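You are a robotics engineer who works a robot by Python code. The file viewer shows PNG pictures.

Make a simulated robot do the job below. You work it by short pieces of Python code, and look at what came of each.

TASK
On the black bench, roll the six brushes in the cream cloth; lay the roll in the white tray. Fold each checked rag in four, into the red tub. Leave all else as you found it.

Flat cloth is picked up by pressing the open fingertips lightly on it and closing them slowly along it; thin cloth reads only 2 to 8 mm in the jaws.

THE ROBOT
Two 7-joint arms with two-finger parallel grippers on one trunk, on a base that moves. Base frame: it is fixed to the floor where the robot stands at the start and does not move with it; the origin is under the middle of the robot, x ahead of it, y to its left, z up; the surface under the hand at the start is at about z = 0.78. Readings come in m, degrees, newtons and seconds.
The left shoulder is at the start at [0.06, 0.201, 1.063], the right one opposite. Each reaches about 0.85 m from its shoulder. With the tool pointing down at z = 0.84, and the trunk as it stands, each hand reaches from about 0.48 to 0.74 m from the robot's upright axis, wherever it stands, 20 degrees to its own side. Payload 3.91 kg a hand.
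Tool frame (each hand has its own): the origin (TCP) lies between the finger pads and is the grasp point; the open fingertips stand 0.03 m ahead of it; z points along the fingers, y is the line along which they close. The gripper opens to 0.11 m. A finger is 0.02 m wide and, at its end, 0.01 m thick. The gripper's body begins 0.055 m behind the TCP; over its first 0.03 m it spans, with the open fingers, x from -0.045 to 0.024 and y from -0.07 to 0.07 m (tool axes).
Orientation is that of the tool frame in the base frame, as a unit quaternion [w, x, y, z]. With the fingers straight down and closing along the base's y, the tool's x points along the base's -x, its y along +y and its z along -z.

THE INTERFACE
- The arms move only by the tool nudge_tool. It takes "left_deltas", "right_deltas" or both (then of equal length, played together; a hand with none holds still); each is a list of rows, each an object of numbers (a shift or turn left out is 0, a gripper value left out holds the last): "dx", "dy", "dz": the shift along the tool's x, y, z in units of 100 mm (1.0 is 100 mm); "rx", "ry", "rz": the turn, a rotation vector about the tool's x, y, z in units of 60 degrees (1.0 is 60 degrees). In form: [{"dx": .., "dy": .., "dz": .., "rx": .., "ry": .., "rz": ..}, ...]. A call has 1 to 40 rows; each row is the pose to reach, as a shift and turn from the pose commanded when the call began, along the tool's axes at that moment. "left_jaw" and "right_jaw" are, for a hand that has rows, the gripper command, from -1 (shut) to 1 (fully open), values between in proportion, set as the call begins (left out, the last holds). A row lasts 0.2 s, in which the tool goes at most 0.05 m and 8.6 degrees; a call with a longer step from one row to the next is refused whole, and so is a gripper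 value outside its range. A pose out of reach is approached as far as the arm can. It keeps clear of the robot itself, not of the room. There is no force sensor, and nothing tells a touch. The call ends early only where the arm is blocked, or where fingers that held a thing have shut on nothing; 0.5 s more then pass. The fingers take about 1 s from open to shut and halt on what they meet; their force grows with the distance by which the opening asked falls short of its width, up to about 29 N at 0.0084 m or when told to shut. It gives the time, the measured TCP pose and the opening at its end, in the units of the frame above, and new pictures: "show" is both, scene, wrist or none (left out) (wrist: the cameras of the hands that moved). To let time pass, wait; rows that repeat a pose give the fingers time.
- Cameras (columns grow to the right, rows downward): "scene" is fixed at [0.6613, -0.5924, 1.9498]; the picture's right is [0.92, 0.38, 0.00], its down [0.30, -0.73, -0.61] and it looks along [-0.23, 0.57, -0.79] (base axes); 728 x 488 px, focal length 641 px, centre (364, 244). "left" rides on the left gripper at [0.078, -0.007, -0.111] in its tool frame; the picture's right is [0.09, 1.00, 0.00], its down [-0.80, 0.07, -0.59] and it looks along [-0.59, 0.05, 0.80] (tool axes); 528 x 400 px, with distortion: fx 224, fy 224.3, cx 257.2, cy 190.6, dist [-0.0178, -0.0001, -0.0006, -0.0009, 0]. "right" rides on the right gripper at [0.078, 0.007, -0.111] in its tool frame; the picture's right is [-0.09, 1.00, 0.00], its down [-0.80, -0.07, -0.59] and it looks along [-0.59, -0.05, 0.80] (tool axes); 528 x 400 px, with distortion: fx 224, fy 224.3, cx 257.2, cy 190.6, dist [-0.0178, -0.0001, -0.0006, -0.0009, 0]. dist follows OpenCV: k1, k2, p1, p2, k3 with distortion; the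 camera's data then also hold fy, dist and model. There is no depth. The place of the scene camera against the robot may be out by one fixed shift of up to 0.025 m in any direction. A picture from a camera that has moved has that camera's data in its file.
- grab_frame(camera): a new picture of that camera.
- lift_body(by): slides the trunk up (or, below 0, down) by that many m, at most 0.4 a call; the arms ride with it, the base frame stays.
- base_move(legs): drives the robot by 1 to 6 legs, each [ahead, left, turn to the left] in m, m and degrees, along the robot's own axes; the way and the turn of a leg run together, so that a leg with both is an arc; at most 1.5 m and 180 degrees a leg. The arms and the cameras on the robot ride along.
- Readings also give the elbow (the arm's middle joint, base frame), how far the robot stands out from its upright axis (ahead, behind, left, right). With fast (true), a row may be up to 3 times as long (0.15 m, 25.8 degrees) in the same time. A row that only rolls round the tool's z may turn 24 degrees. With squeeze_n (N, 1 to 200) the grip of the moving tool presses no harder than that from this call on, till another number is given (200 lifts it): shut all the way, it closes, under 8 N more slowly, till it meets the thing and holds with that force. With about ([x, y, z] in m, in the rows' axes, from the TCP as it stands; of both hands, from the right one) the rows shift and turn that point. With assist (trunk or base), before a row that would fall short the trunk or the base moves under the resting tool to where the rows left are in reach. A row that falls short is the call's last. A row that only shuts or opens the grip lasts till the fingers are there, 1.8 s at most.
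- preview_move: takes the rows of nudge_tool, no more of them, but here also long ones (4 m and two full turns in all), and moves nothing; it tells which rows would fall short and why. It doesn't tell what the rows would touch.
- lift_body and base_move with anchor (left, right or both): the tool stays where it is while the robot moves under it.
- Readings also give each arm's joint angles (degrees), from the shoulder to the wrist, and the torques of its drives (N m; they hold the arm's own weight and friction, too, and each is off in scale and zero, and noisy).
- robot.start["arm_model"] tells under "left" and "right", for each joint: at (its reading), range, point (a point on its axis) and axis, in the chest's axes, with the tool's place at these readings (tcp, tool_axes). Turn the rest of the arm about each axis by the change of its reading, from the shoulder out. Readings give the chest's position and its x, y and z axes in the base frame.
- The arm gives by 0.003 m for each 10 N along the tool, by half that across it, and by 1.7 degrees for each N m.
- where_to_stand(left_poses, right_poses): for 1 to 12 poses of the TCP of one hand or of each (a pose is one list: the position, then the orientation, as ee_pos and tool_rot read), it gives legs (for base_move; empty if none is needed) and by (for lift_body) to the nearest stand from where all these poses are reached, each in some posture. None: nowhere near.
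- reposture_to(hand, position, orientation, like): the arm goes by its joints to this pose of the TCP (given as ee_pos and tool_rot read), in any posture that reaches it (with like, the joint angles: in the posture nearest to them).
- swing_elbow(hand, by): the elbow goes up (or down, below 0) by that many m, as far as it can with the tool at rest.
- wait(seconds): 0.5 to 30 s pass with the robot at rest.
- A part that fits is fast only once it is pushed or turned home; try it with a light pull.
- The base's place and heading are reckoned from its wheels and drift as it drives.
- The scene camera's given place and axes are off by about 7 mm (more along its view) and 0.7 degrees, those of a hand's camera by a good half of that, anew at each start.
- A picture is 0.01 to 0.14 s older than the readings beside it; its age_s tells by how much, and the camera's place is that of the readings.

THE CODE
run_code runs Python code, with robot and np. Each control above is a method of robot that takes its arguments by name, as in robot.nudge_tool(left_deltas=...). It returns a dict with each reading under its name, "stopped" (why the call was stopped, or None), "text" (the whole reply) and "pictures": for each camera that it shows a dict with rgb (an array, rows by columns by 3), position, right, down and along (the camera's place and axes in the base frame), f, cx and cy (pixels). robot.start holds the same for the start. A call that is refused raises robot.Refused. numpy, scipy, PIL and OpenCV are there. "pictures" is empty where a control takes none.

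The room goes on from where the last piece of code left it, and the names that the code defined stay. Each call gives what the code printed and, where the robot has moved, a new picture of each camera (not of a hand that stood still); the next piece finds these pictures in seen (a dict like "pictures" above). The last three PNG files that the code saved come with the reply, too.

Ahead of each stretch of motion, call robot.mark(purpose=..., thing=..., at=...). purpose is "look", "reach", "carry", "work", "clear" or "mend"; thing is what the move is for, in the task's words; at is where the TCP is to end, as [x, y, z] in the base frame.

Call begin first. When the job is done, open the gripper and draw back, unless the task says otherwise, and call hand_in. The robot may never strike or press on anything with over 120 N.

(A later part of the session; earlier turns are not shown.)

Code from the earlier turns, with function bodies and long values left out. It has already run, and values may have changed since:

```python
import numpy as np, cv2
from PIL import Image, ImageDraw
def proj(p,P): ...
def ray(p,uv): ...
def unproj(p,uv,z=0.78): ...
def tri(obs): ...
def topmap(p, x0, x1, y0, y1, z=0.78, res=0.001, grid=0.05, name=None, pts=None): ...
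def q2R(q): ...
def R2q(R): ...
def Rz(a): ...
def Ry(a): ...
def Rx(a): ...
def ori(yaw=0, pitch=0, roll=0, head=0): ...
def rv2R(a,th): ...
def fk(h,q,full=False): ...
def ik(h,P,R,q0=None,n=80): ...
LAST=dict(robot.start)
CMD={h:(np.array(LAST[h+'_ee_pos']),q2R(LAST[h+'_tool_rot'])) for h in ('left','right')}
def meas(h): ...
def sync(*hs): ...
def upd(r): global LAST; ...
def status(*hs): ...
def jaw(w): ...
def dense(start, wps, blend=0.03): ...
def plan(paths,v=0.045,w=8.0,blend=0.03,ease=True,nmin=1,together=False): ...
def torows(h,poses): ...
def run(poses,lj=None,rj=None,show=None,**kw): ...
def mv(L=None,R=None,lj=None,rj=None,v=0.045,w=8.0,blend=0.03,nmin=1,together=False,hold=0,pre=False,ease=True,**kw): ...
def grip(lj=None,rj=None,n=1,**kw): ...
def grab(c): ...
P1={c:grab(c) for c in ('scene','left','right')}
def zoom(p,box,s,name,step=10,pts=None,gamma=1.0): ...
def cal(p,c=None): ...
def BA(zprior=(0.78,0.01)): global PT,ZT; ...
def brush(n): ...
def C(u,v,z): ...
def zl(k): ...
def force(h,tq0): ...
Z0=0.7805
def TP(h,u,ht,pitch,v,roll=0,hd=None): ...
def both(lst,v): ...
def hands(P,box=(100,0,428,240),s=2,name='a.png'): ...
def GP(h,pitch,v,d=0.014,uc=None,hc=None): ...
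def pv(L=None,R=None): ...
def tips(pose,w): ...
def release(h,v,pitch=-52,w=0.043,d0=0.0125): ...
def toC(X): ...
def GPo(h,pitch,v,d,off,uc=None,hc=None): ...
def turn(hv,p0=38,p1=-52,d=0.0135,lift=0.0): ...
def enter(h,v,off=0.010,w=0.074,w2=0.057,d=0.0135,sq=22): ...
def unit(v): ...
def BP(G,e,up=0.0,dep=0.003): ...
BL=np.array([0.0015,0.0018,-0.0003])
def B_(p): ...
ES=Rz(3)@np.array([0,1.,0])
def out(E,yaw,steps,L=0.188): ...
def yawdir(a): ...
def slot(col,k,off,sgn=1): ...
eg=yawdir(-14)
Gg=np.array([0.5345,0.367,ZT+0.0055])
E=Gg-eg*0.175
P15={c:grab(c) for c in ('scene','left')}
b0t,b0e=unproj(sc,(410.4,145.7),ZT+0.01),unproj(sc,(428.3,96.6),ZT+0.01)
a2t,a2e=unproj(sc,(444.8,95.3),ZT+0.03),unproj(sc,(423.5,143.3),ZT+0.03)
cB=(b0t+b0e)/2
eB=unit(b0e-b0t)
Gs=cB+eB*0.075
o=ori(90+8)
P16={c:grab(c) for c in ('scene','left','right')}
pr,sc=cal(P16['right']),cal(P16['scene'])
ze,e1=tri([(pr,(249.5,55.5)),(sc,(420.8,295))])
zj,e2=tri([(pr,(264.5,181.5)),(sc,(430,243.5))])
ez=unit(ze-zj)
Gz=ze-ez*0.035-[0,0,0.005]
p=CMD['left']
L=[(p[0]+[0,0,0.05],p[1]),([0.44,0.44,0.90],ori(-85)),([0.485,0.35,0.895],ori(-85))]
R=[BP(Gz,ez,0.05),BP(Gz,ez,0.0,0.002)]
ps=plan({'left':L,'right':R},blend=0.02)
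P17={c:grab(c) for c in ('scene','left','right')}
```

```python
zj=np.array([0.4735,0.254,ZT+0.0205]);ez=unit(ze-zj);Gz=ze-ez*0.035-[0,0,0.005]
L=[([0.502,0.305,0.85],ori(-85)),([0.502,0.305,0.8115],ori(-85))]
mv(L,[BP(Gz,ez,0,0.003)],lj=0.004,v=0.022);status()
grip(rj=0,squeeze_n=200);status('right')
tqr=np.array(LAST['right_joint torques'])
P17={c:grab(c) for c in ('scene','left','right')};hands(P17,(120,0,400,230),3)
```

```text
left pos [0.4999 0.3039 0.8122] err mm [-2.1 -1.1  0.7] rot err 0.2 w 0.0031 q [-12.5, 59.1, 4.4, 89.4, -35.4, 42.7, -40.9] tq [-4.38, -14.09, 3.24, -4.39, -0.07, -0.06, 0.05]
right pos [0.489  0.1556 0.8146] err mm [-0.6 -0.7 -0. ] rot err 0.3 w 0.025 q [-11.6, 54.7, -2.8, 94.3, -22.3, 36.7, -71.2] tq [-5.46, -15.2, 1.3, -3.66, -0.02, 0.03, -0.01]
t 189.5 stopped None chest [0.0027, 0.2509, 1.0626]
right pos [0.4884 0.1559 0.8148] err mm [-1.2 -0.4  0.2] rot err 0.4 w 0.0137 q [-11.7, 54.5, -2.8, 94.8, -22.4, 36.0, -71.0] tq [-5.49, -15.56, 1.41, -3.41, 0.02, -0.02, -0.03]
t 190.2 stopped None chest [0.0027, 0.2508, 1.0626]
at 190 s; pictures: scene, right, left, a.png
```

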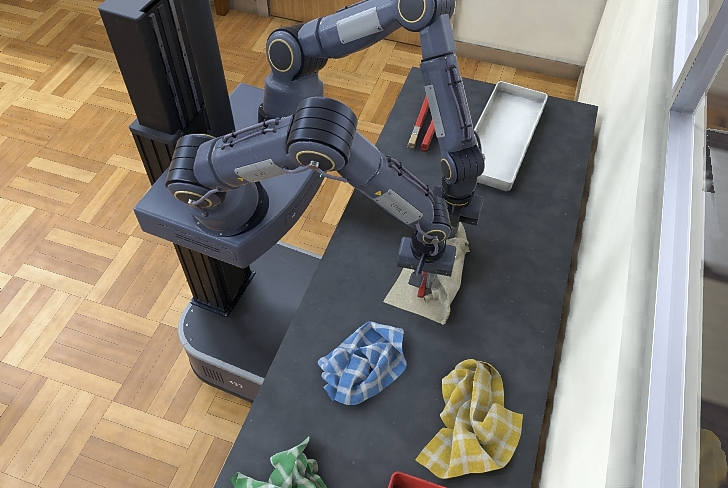

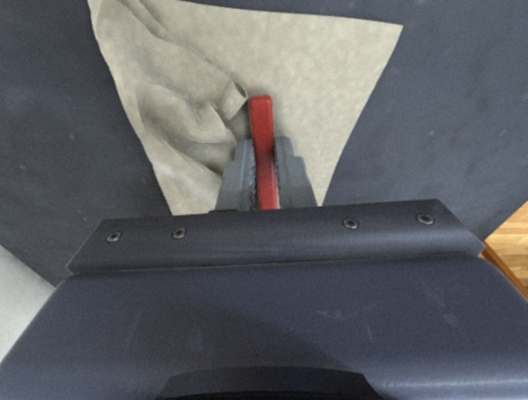

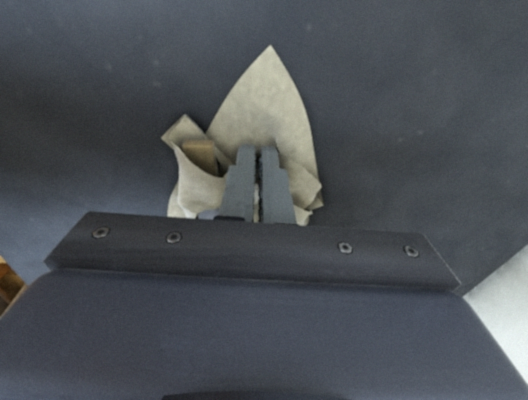

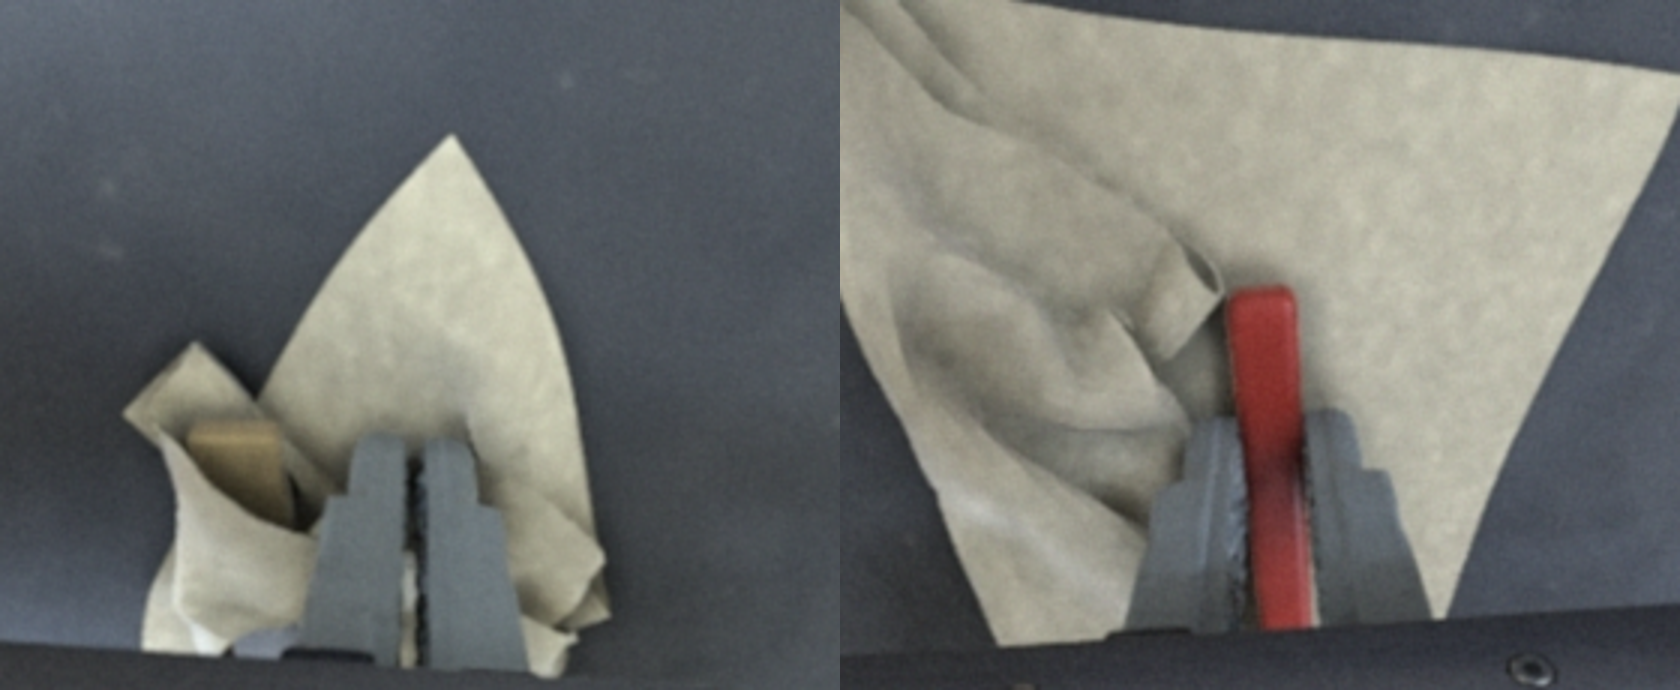

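```python
ezh=unit([ez[0],ez[1],0])
Rr=[BP(Gz+ezh*s+[0,0,dz],ez) for s,dz in((0,0),(0.002,0.002),(0.01,0.006),(0.02,0.008),(0.032,0.01),(0.045,0.01),(0.058,0.01),(0.07,0.01),(0.078,0.01))]
Lr=[(np.array([0.502,0.305,0.8095]),ori(-85))]*len(Rr)
run({'left':Lr,'right':Rr});status();print(force('right',tqr))
P17={c:grab(c) for c in ('scene','left','right')};hands(P17,(120,0,400,230),3)
zoom(P17['scene'],(370,190,500,350),7,'b.png',10);
```

```text
left pos [0.5003 0.3034 0.8113] err mm [-1.7 -1.6  1.8] rot err 0.2 w 0.0027 q [-12.4, 59.2, 4.4, 89.3, -35.5, 42.5, -40.9] tq [-3.82, -12.54, 1.82, -3.78, -0.12, 0.06, 0.07]
right pos [0.5017 0.0786 0.8246] err mm [-0.7 -0.8 -0. ] rot err 0.4 w 0.0137 q [-1.7, 50.1, -1.6, 94.0, -23.2, 38.8, -80.7] tq [-5.75, -14.99, 1.37, -3.47, 0.01, -0.08, -0.01]
t 193.1 stopped None chest [0.0025, 0.2506, 1.0626]
[-0.8 -0.6  1.6]
at 193 s; pictures: scene, right, a.png, b.png
```

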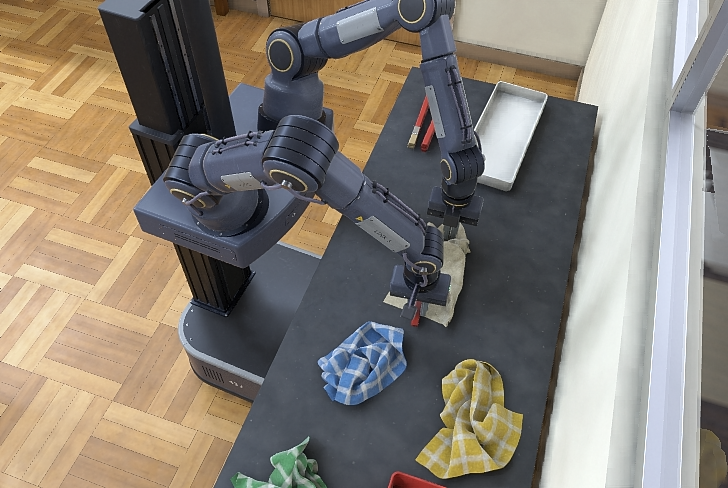

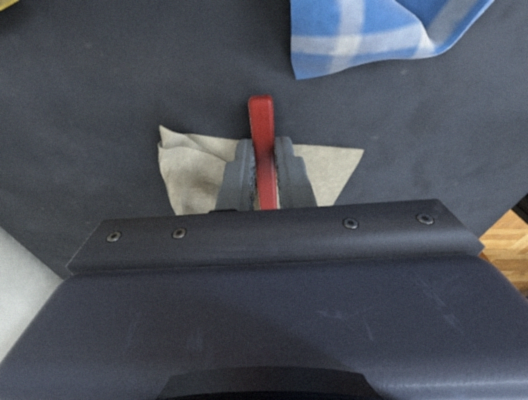

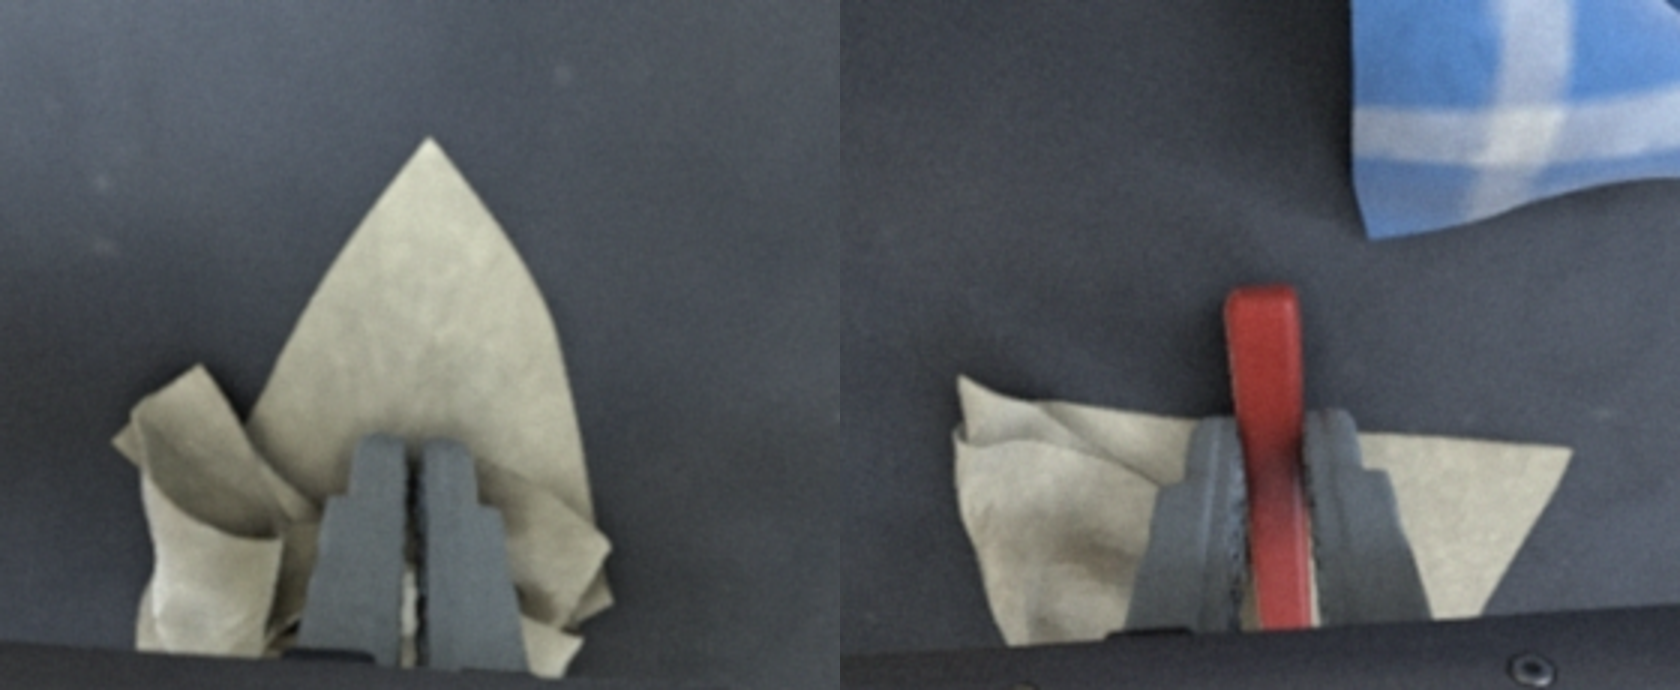

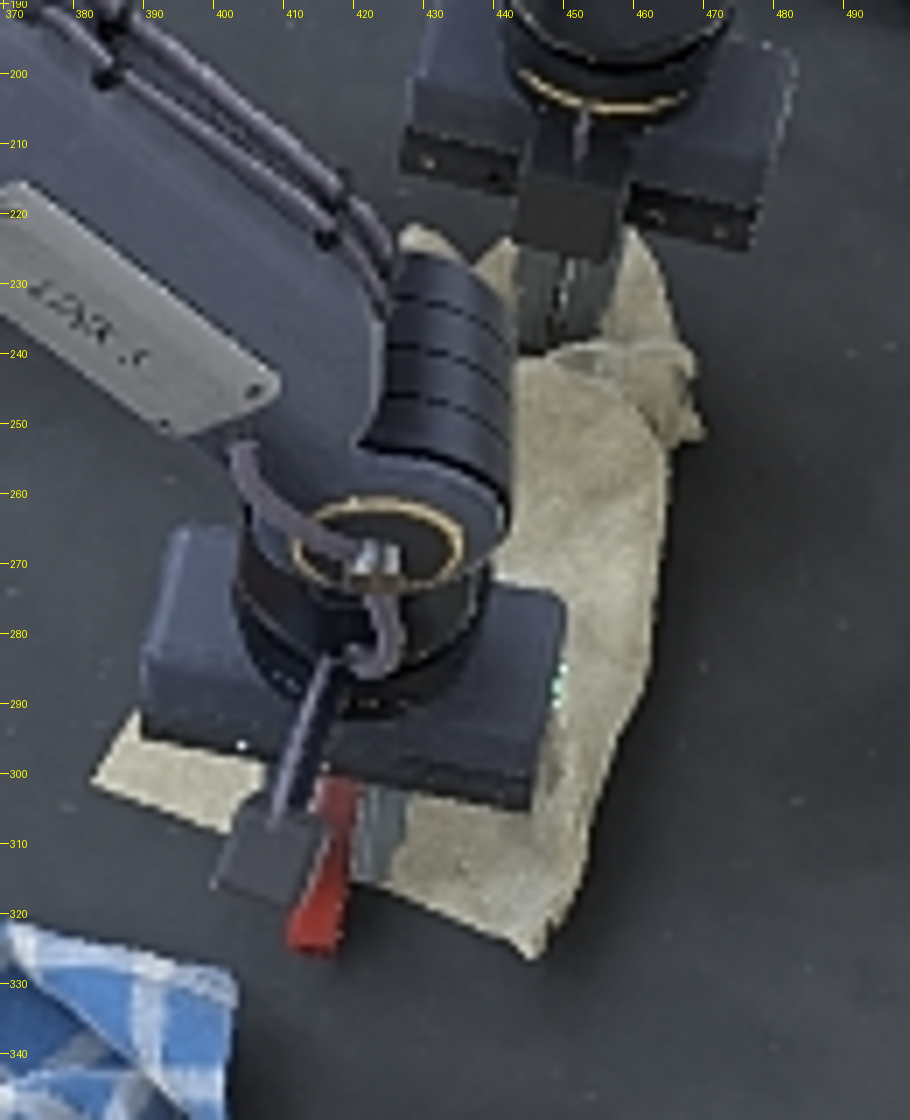

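```python
Gr=np.array([0.44,0.19,ZT+0.06]);Gl=Gr+ES*0.147
p=CMD['left']
L=[(p[0]+[0,0.01,0.06],p[1]),B_(BP(Gl+[0.02,0.02,0],ES,0.06)),B_(BP(Gl,ES,0.035))]
R=[BP(Gz+ezh*0.08+[0,0,0.05],unit(ez-ES)),BP(Gr,-ES)]
ps=plan({'left':L,'right':R},v=0.03,blend=0.02)
run(ps,lj=0.036);status()
P17={c:grab(c) for c in ('scene','left','right')}
pl_=cal(P17['left']);t,R=meas('right')
pts=[t+R@np.array([x,y,0.022]) for x in(-0.165,-0.13,-0.101) for y in(-0.01,0.01)]
zoom(pl_,(180,60,340,230),6,'a.png',10,proj(pl_,pts))
zoom(P17['scene'],(370,160,500,350),6,'b.png',10);
```

```text
left pos [0.4327 0.3373 0.9008] err mm [-1.1 -1.3 -0.4] rot err 0.3 w 0.0359 q [-12.9, 39.6, 7.0, 106.6, -34.0, 45.9, -41.5] tq [-3.71, -11.35, 3.18, -5.81, 0.06, 0.09, 0.09]
right pos [0.4389 0.1893 0.8672] err mm [-1.1 -0.7  0.7] rot err 0.4 w 0.0137 q [-25.1, 46.9, -7.0, 103.5, -21.9, 38.7, -55.3] tq [-4.75, -13.76, 0.84, -3.74, -0.02, -0.03, -0.05]
t 195.7 stopped None chest [0.0023, 0.2512, 1.063]
at 196 s; pictures: scene, right, left, a.png, b.png
```

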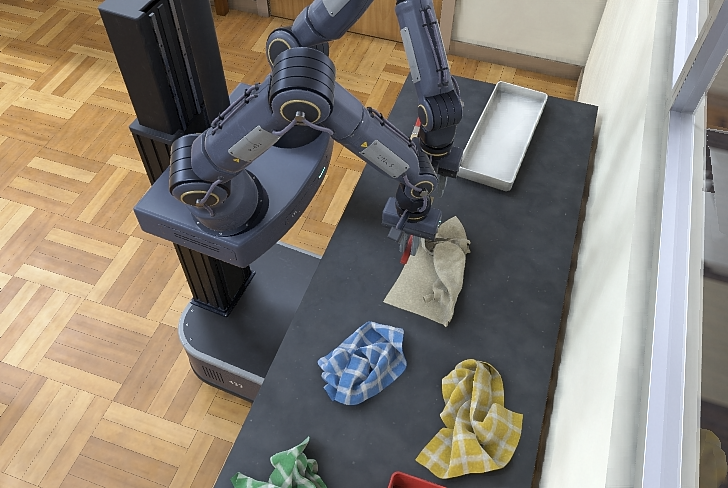

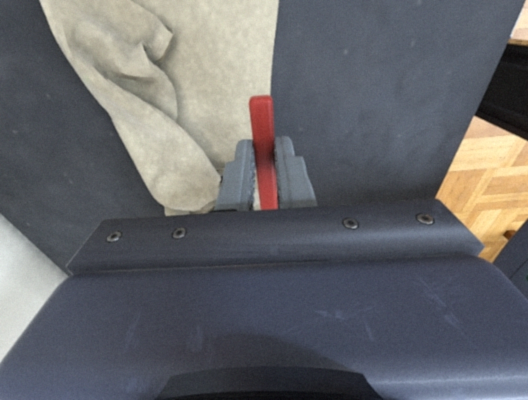

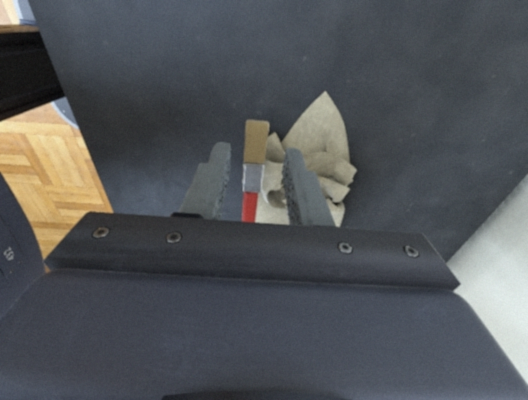

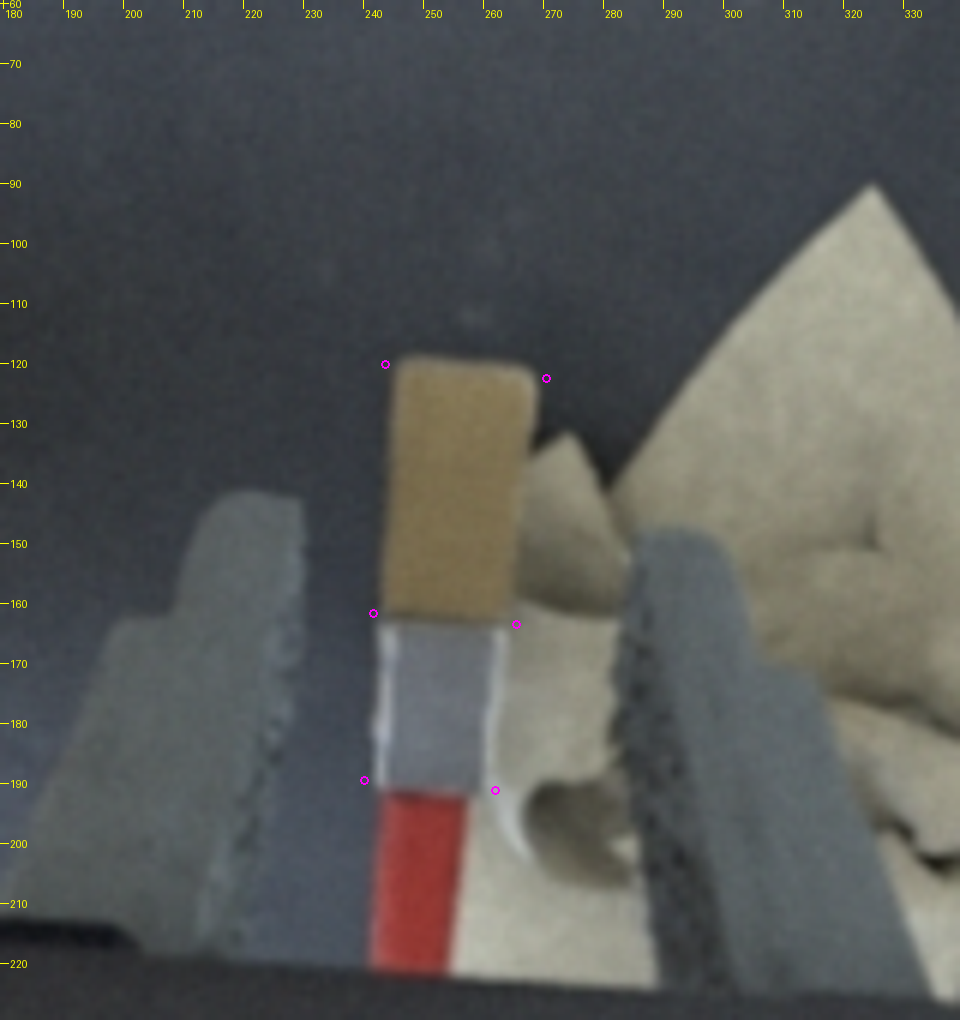

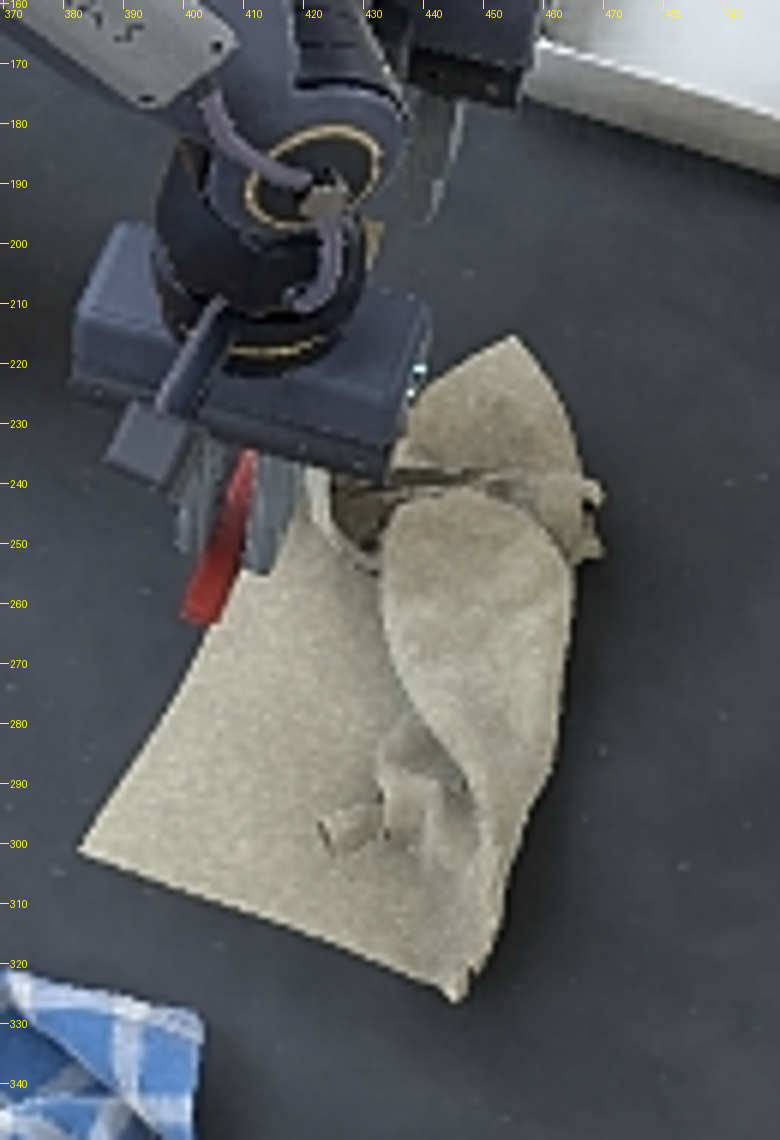

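```python
mv([B_(BP(Gl,ES))],v=0.02);grip(lj=0);status('left')
assert 0.015<LAST['left_gripper_width']<0.024
grip(rj=0.035)
Gs=cB+eB*0.082;Gs[2]=ZT+0.0062+0.0202
p=CMD['right']
L=[B_(BP(Gl+[0,0.05,0.008],ES)),B_(BP([0.31,0.66,ZT+0.07],eB)),B_(BP(Gs,eB,0.03)),B_(BP(Gs,eB,0.006))]
R=[(p[0]+[0,-0.01,0.035],p[1]),([0.44,0.07,0.90],ori(90))]
ps=plan({'left':L,'right':R},blend=0.02);ps['left']+=[B_(BP(Gs,eB,0.002)),B_(BP(Gs,eB))];ps['right']+=[ps['right'][-1]]*2
run(ps);grip(lj=0.026)
p=CMD['left']
mv([(p[0]+[0,0,0.05],p[1]),([0.45,0.60,0.91],ori(-70)),([0.53,0.50,0.90],ori(0-5))],w=8.3);status()
P18={c:grab(c) for c in ('scene','left','right')}
topmap(cal(P18['scene']),0.22,0.75,0.0,0.92,name='m1.png',z=ZT,res=0.0006)
zoom(P18['left'],(0,0,528,230),3,'a.png',20);
```

```text
left pos [0.4325 0.3369 0.8654] err mm [-1.3 -1.7 -0.8] rot err 0.3 w 0.0175 q [-12.8, 44.3, 4.8, 107.1, -36.6, 40.7, -39.5] tq [-3.7, -11.77, 2.77, -5.66, -0.1, 0.09, 0.05]
t 197.6 stopped None chest [0.0024, 0.2511, 1.063]
left pos [0.5285 0.4982 0.9007] err mm [-1.5 -1.8  0.7] rot err 0.1 w 0.0254 q [-3.4, 41.7, -10.8, 87.7, -16.7, 50.6, 1.4] tq [-3.83, -13.17, 2.11, -6.41, -0.04, -0.08, 0.01]
right pos [0.4393 0.0689 0.8999] err mm [-0.7 -1.1 -0.1] rot err 0.2 w 0.0343 q [-11.9, 34.3, -8.5, 108.4, -23.1, 41.6, -67.8] tq [-4.08, -12.01, 1.05, -3.99, -0.02, -0.01, -0.04]
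t 205.7 stopped None chest [0.0024, 0.2511, 1.063]
at 206 s; pictures: scene, right, left, m1.png, a.png
```

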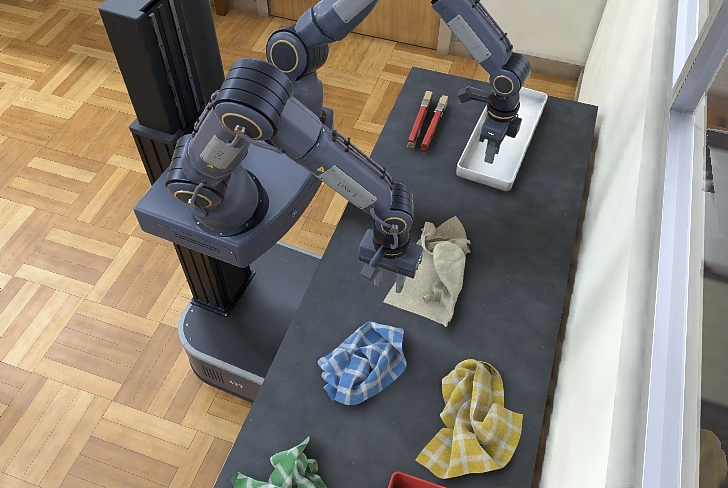

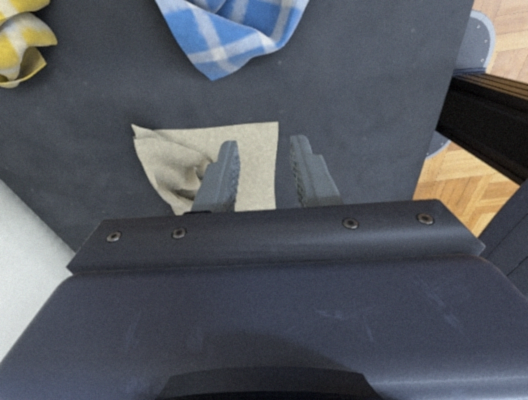

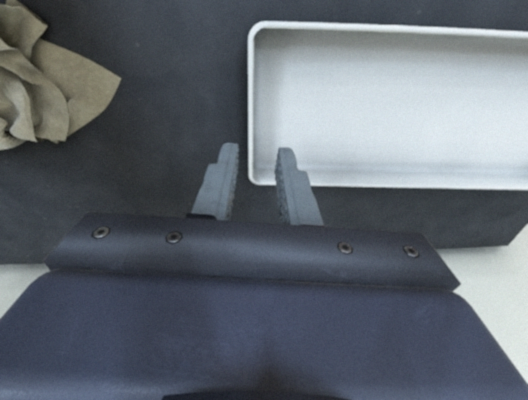

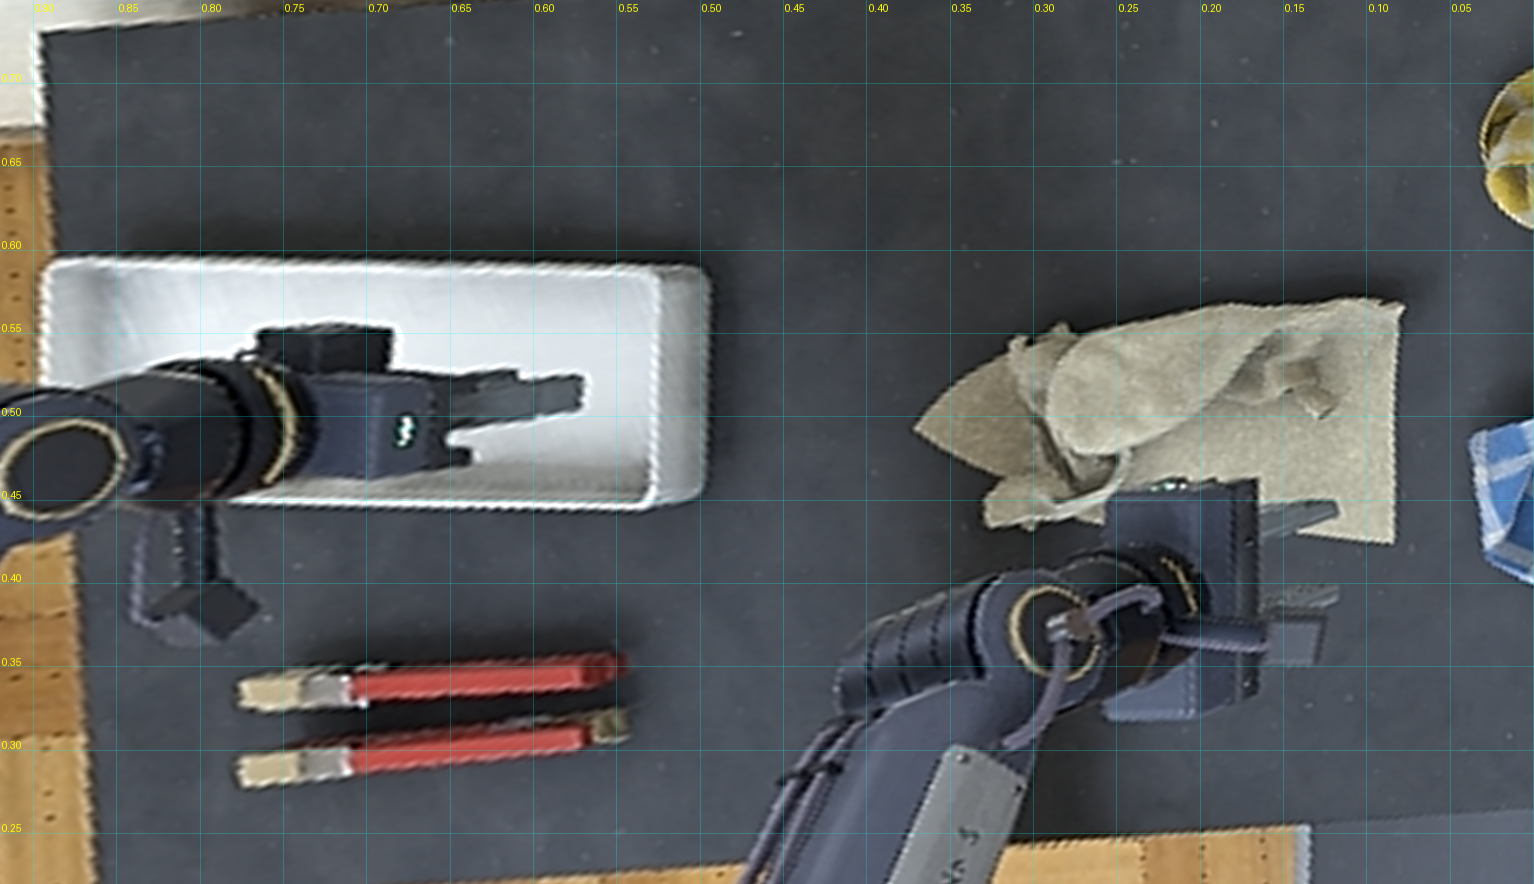

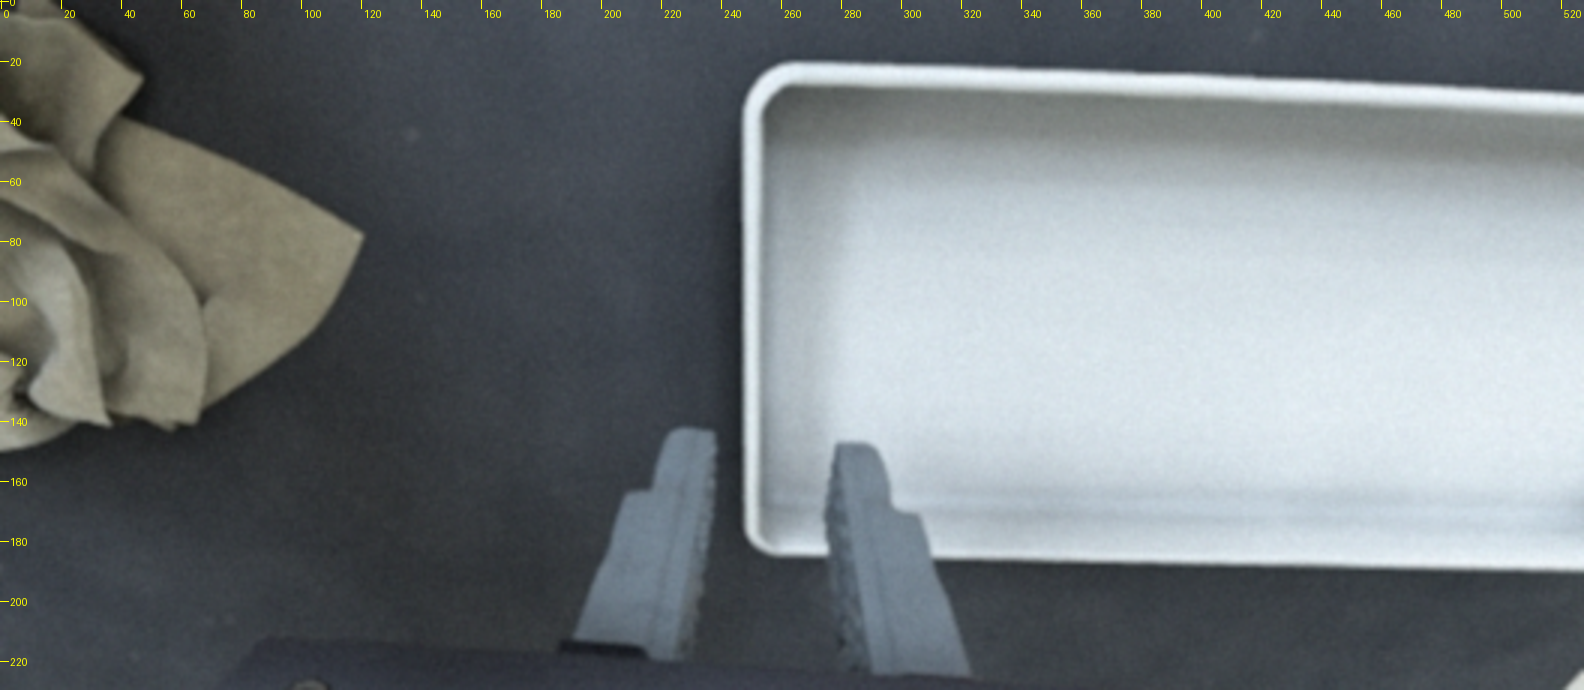

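```python
pl_,sc,sc0=cal(P18['left']),cal(P18['scene']),cal(P1['scene'])
a=zoom(P1['scene'],(440,70,560,225),6,None,10);b=zoom(P18['scene'],(440,70,560,225),6,None,10)
Image.fromarray(np.hstack([np.array(a),np.array(b)])).save('a.png')
for h in (0.035,0.04,0.045):
    A=unproj(pl_,[(250,45),(250,170),(280,23.5),(500,32),(280,183.5),(500,188)],ZT+h)
    print(h,np.round(A[:,:2],4).tolist(),np.round(proj(sc,A),1).tolist())
```

```text
0.035 [[0.4657, 0.4934], [0.573, 0.4916], [0.4527, 0.5148], [0.455, 0.675], [0.5894, 0.5232], [0.5936, 0.7649]] [[461.4, 167.4], [504.3, 180.6], [459.0, 160.1], [478.6, 119.7], [514.4, 173.7], [539.6, 112.4]]
0.04 [[0.4654, 0.4936], [0.5699, 0.4918], [0.4527, 0.5144], [0.4549, 0.6705], [0.586, 0.5226], [0.5901, 0.7581]] [[461.6, 165.9], [503.5, 178.7], [459.2, 158.8], [478.4, 119.3], [513.4, 172.0], [538.1, 112.2]]
0.045 [[0.4651, 0.4937], [0.5669, 0.492], [0.4528, 0.514], [0.4549, 0.666], [0.5825, 0.522], [0.5865, 0.7513]] [[461.7, 164.3], [502.6, 176.8], [459.4, 157.4], [478.2, 118.9], [512.3, 170.3], [536.5, 111.9]]
at 206 s; pictures: a.png
```

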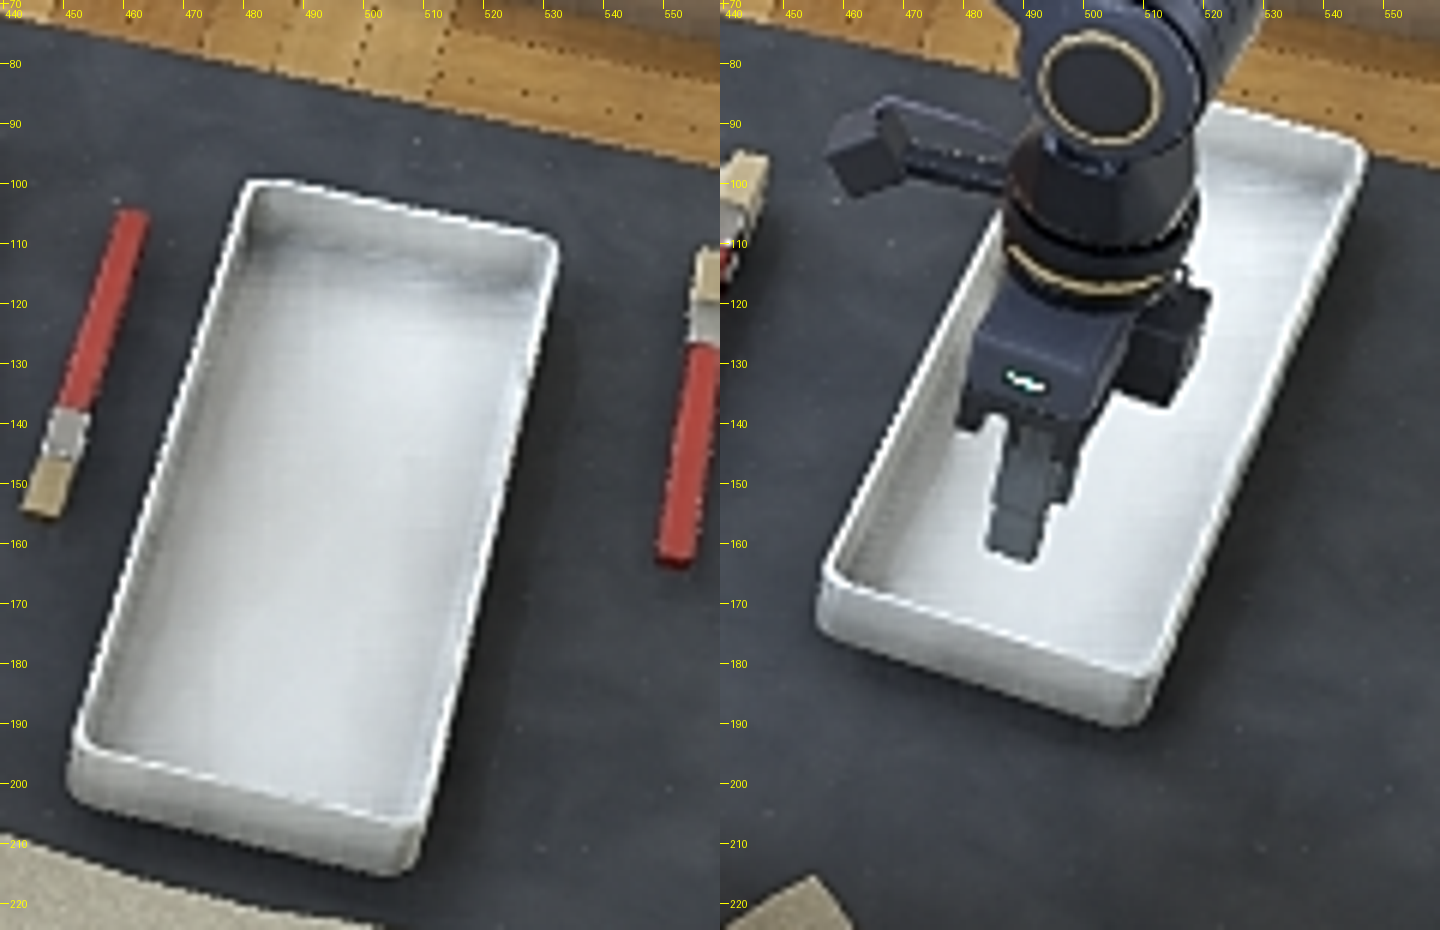

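```python
hr=0.034
A=unproj(sc0,[(460,195.8),(500,205.7),(453.3,187.5),(478.6,105),(509.3,202),(531,115),(487,99.6),(525,107.6)],ZT+hr)
print(np.round(A[:,:2],4))
d0=unit((A[3]-A[2])+(A[5]-A[4]));hd0=np.degrees(np.arctan2(-d0[0],d0[1]));n0=np.array([d0[1],-d0[0],0])
near0=d0*((A[0]+A[1])/2@d0)+n0*((A[2]+A[3]+A[4]+A[5])/4@n0);far0=d0*((A[6]+A[7])/2@d0)+n0*(near0@n0)
TRAY=(near0+far0)/2;print('near',near0,'far',far0,hd0,'centre',TRAY,'width',(A[4]-A[2])@n0)
g0=np.array([0.5215,0.4925,ZT+0.012+0.03]);g1=np.r_[near0[:2]+d0[:2]*0.004,g0[2]+0.0005]
robot.mark(purpose='mend',thing='white tray',at=g1.tolist())
mv([(g0+BL+[0,0,0.04],ori(-1)),(g0+BL,ori(-1))],v=0.03)
grip(lj=0,squeeze_n=12);status('left')
mv([(g1+BL,ori(hd0))],v=0.02);status('left')
```

```text
[[0.4903 0.4047]
 [0.5846 0.4114]
 [0.4677 0.4237]
 [0.4381 0.7319]
 [0.6015 0.4309]
 [0.5753 0.7473]
 [0.4525 0.7617]
 [0.5537 0.7698]]
near [0.53632389 0.40796117 0.        ] far [0.50435321 0.76583583 0.        ] 5.10495777805413 centre [0.52033855 0.5868985  0.        ] width 0.13386546818155565
left pos [0.5219 0.4924 0.8217] err mm [-1.1 -1.9  0.5] rot err 0.2 w 0.0035 q [-1.9, 50.4, -12.4, 89.7, -16.6, 39.4, 6.0] tq [-4.15, -13.6, 1.68, -5.87, 0.07, 0.1, -0.02]
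t 209.0 stopped None chest [0.0025, 0.2511, 1.063]
left pos [0.5362 0.4117 0.8217] err mm [-1.3 -2.  -0. ] rot err 0.3 w 0.0035 q [-11.8, 55.5, -13.7, 86.0, -13.5, 41.2, 19.3] tq [-4.3, -13.78, 1.51, -6.56, -0.01, 0.03, 0.06]
t 210.6 stopped None chest [0.0026, 0.2509, 1.063]
at 211 s; pictures: scene, left
```

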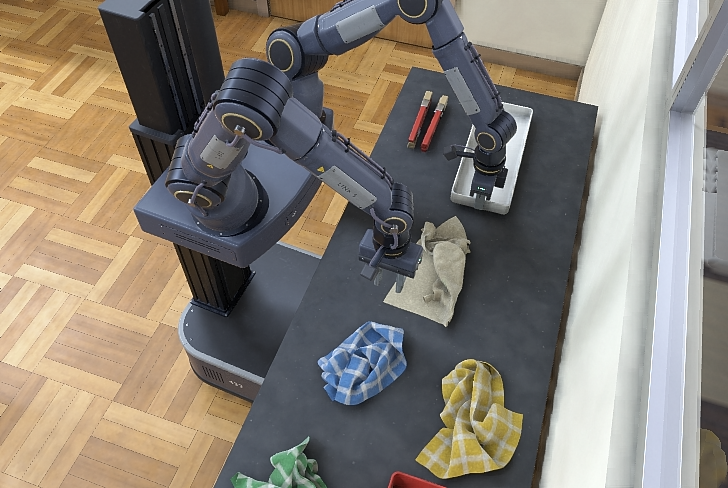

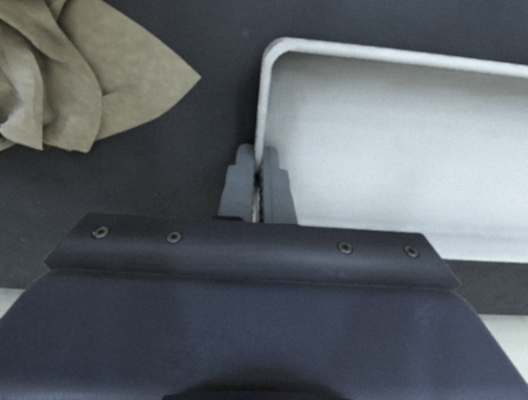

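```python
Pl=cal(grab('left'));Pr=cal(grab('right'))
cl=unproj(Pl,(200.5,76.5),Z0);cr=unproj(Pr,(278.5,121.5),Z0);print(cl,cr)
def dirv(a): return np.array([np.cos(np.radians(a)),np.sin(np.radians(a)),0])
def CP(c,bis,s,ht,tilt=0,flip=False):
    # pinch across a corner c whose bisector (into the cloth) points along angle bis; camera outside the cloth unless flip
    o=ori(bis+(180 if flip else 0));p=np.r_[(np.asarray(c)+dirv(bis)*s)[:2],Z0+ht]
    return (p-o[:,2]*0.03,o)
grip(lj=0.03,squeeze_n=200)
p=CMD['left']
robot.mark(purpose='mend',thing='cream cloth',at=CP(cl,-85,0.033,0)[0].tolist())
mv([(p[0]+[0,0,0.045],p[1]),CP(cl,-50,0.033,0.06),CP(cl,-85,0.033,0.035)],[CP(cr,45,0.03,0.035)],w=8.3,blend=0.02);status()
P19={c:grab(c) for c in ('scene','left','right')}
a=topmap(cal(P19['left']),0.43,0.57,0.28,0.42,name='m1.png',z=Z0,res=0.0002,grid=0.01,pts=tips(CP(cl,-85,0.033,0),0.03))
b=topmap(cal(P19['right']),0.38,0.52,0.04,0.18,name='m2.png',z=Z0,res=0.0002,grid=0.01,pts=tips(CP(cr,45,0.03,0),0.034))
```

```text
[0.49370335 0.37032695 0.7805    ] [0.42415524 0.08373971 0.7805    ]
left pos [0.4957 0.3359 0.845 ] err mm [-0.9 -1.6 -0.5] rot err 0.3 w 0.0296 q [-9.4, 52.6, 5.8, 92.9, -35.3, 45.5, -44.1] tq [-3.99, -13.55, 3.53, -5.43, 0.07, 0.02, 0.0]
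right pos [0.4446 0.1037 0.8454] err mm [-0.8 -1.3 -0.1] rot err 0.3 w 0.0343 q [-21.8, 45.8, -19.0, 107.0, -11.7, 32.0, -27.3] tq [-4.46, -13.41, 0.31, -3.35, -0.06, 0.03, -0.11]
t 214.6 stopped None chest [0.0026, 0.251, 1.063]
at 215 s; pictures: scene, right, left, m1.png, m2.png
```

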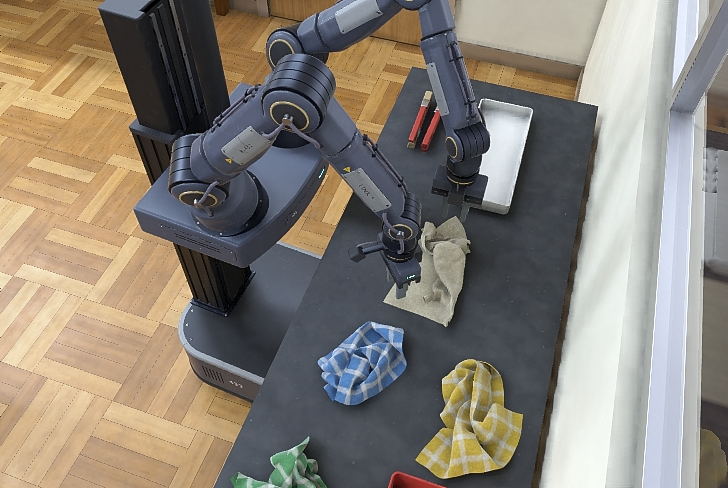

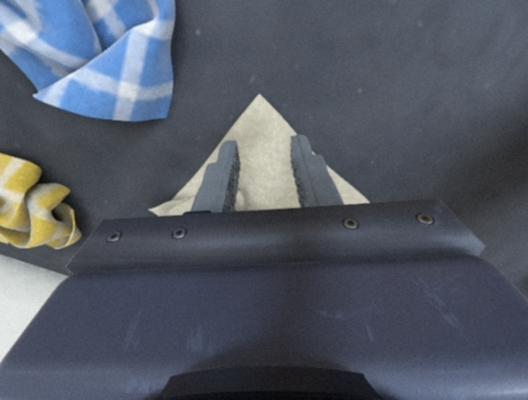

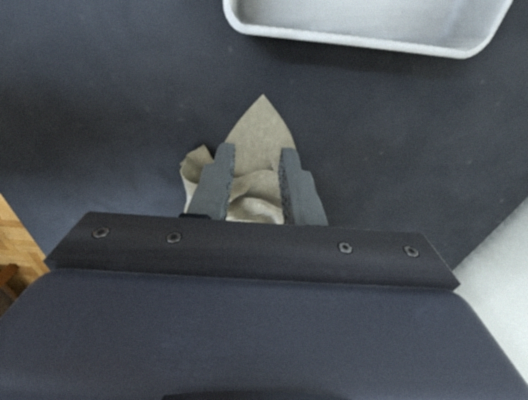

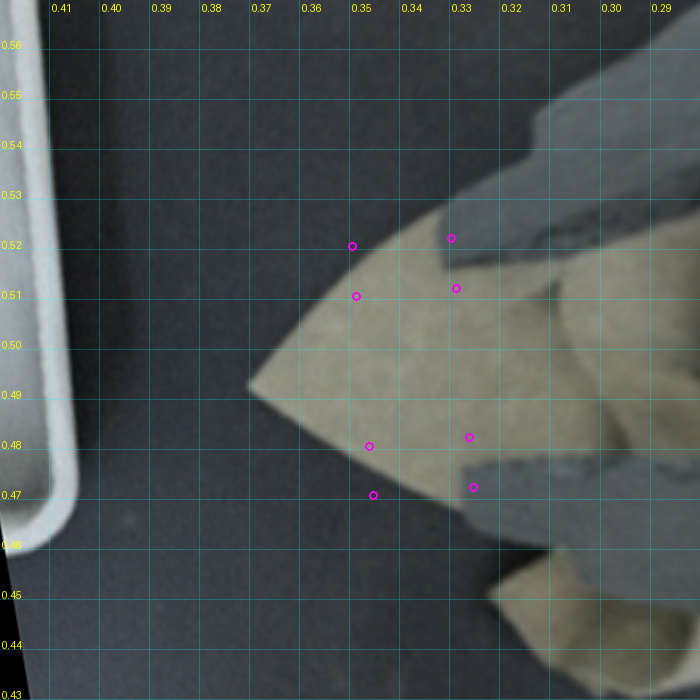

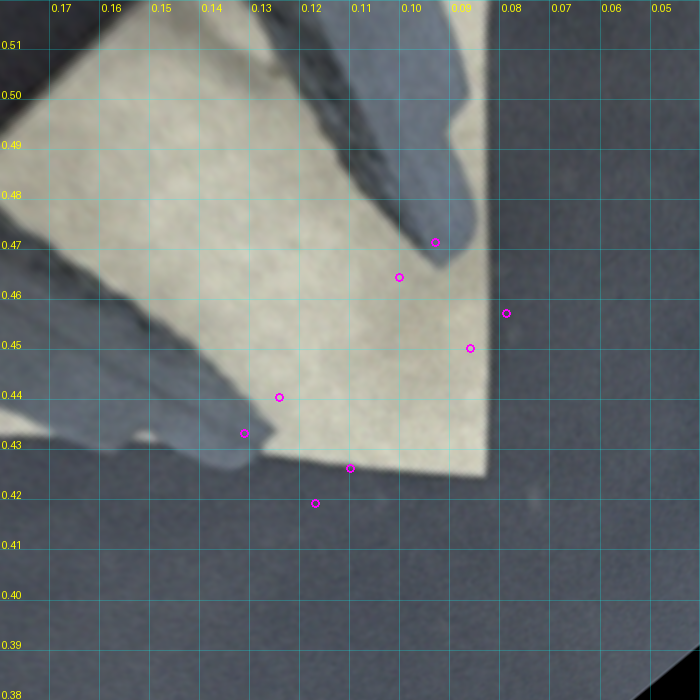

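```python
def pinch(L=None,R=None,sq=7.5,v=0.014):
    mv([L] if L else None,[R] if R else None,v=v)
    status(*[h for h,x in(('left',L),('right',R)) if x])
    grip(lj=0 if L else None,rj=0 if R else None,squeeze_n=sq)
    print('widths',LAST['left_gripper_width'],LAST['right_gripper_width'])
pinch(CP(cl,-85,0.033,-0.0015),CP(cr,45,0.03,-0.0015))
YC=0.23
def HG(h,x,ht,pitch,half=0.125,yc=None,yaw=45):
    s=1 if h=='left' else -1;o=ori(-yaw*s,pitch);return (np.array([x,(YC if yc is None else yc)+s*half,Z0+ht])-o[:,2]*0.03,o)
L=[CP(cl,-80,0.033,0.05),HG('left',0.54,0.22,-20),HG('left',0.62,0.40,-45)]
R=[CP(cr,45,0.03,0.05),HG('right',0.52,0.22,-20),HG('right',0.62,0.40,-45)]
if min(LAST['left_gripper_width'],LAST['right_gripper_width'])>0.001 and pv(L,R):
    mv(L,R,lj=0,rj=0,together=True,blend=0.04,v=0.04,squeeze_n=15);status()
    P19={c:grab(c) for c in ('scene','left','right')}
    zoom(P19['scene'],(360,20,620,340),4,'b.png',20);
```

```text
left pos [0.4959 0.3354 0.8109] err mm [-0.7 -2.1  1.9] rot err 0.2 w 0.0296 q [-9.1, 57.0, 4.1, 92.2, -36.9, 41.3, -42.8] tq [-3.83, -11.89, 2.7, -4.5, 0.05, -0.06, -0.06]
right pos [0.4446 0.1042 0.8106] err mm [-0.8 -0.8  1.6] rot err 0.3 w 0.0343 q [-19.9, 51.0, -18.6, 106.4, -11.8, 27.0, -27.1] tq [-3.76, -11.83, -0.04, -2.64, -0.04, -0.05, -0.08]
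t 215.9 stopped None chest [0.002, 0.251, 1.0632]
widths 0.002 0.0023
every row is in reach
left pos [0.5973 0.3506 1.2028] err mm [-1.5 -4.4  1.1] rot err 0.4 w 0.002 q [-29.8, 22.7, -5.3, 81.7, -43.2, 45.9, -5.0] tq [-1.75, -10.4, -0.94, -10.16, -1.02, -0.03, 0.04]
right pos [0.5979 0.105  1.203 ] err mm [-0.9 -0.   1.3] rot err 0.3 w 0.002 q [-40.7, 21.6, -26.9, 82.9, -27.2, 40.4, -19.9] tq [-1.27, -9.5, -1.36, -7.35, -0.74, -0.42, -0.09]
t 222.1 stopped None chest [0.002, 0.251, 1.063]
at 222 s; pictures: scene, right, left, b.png
```

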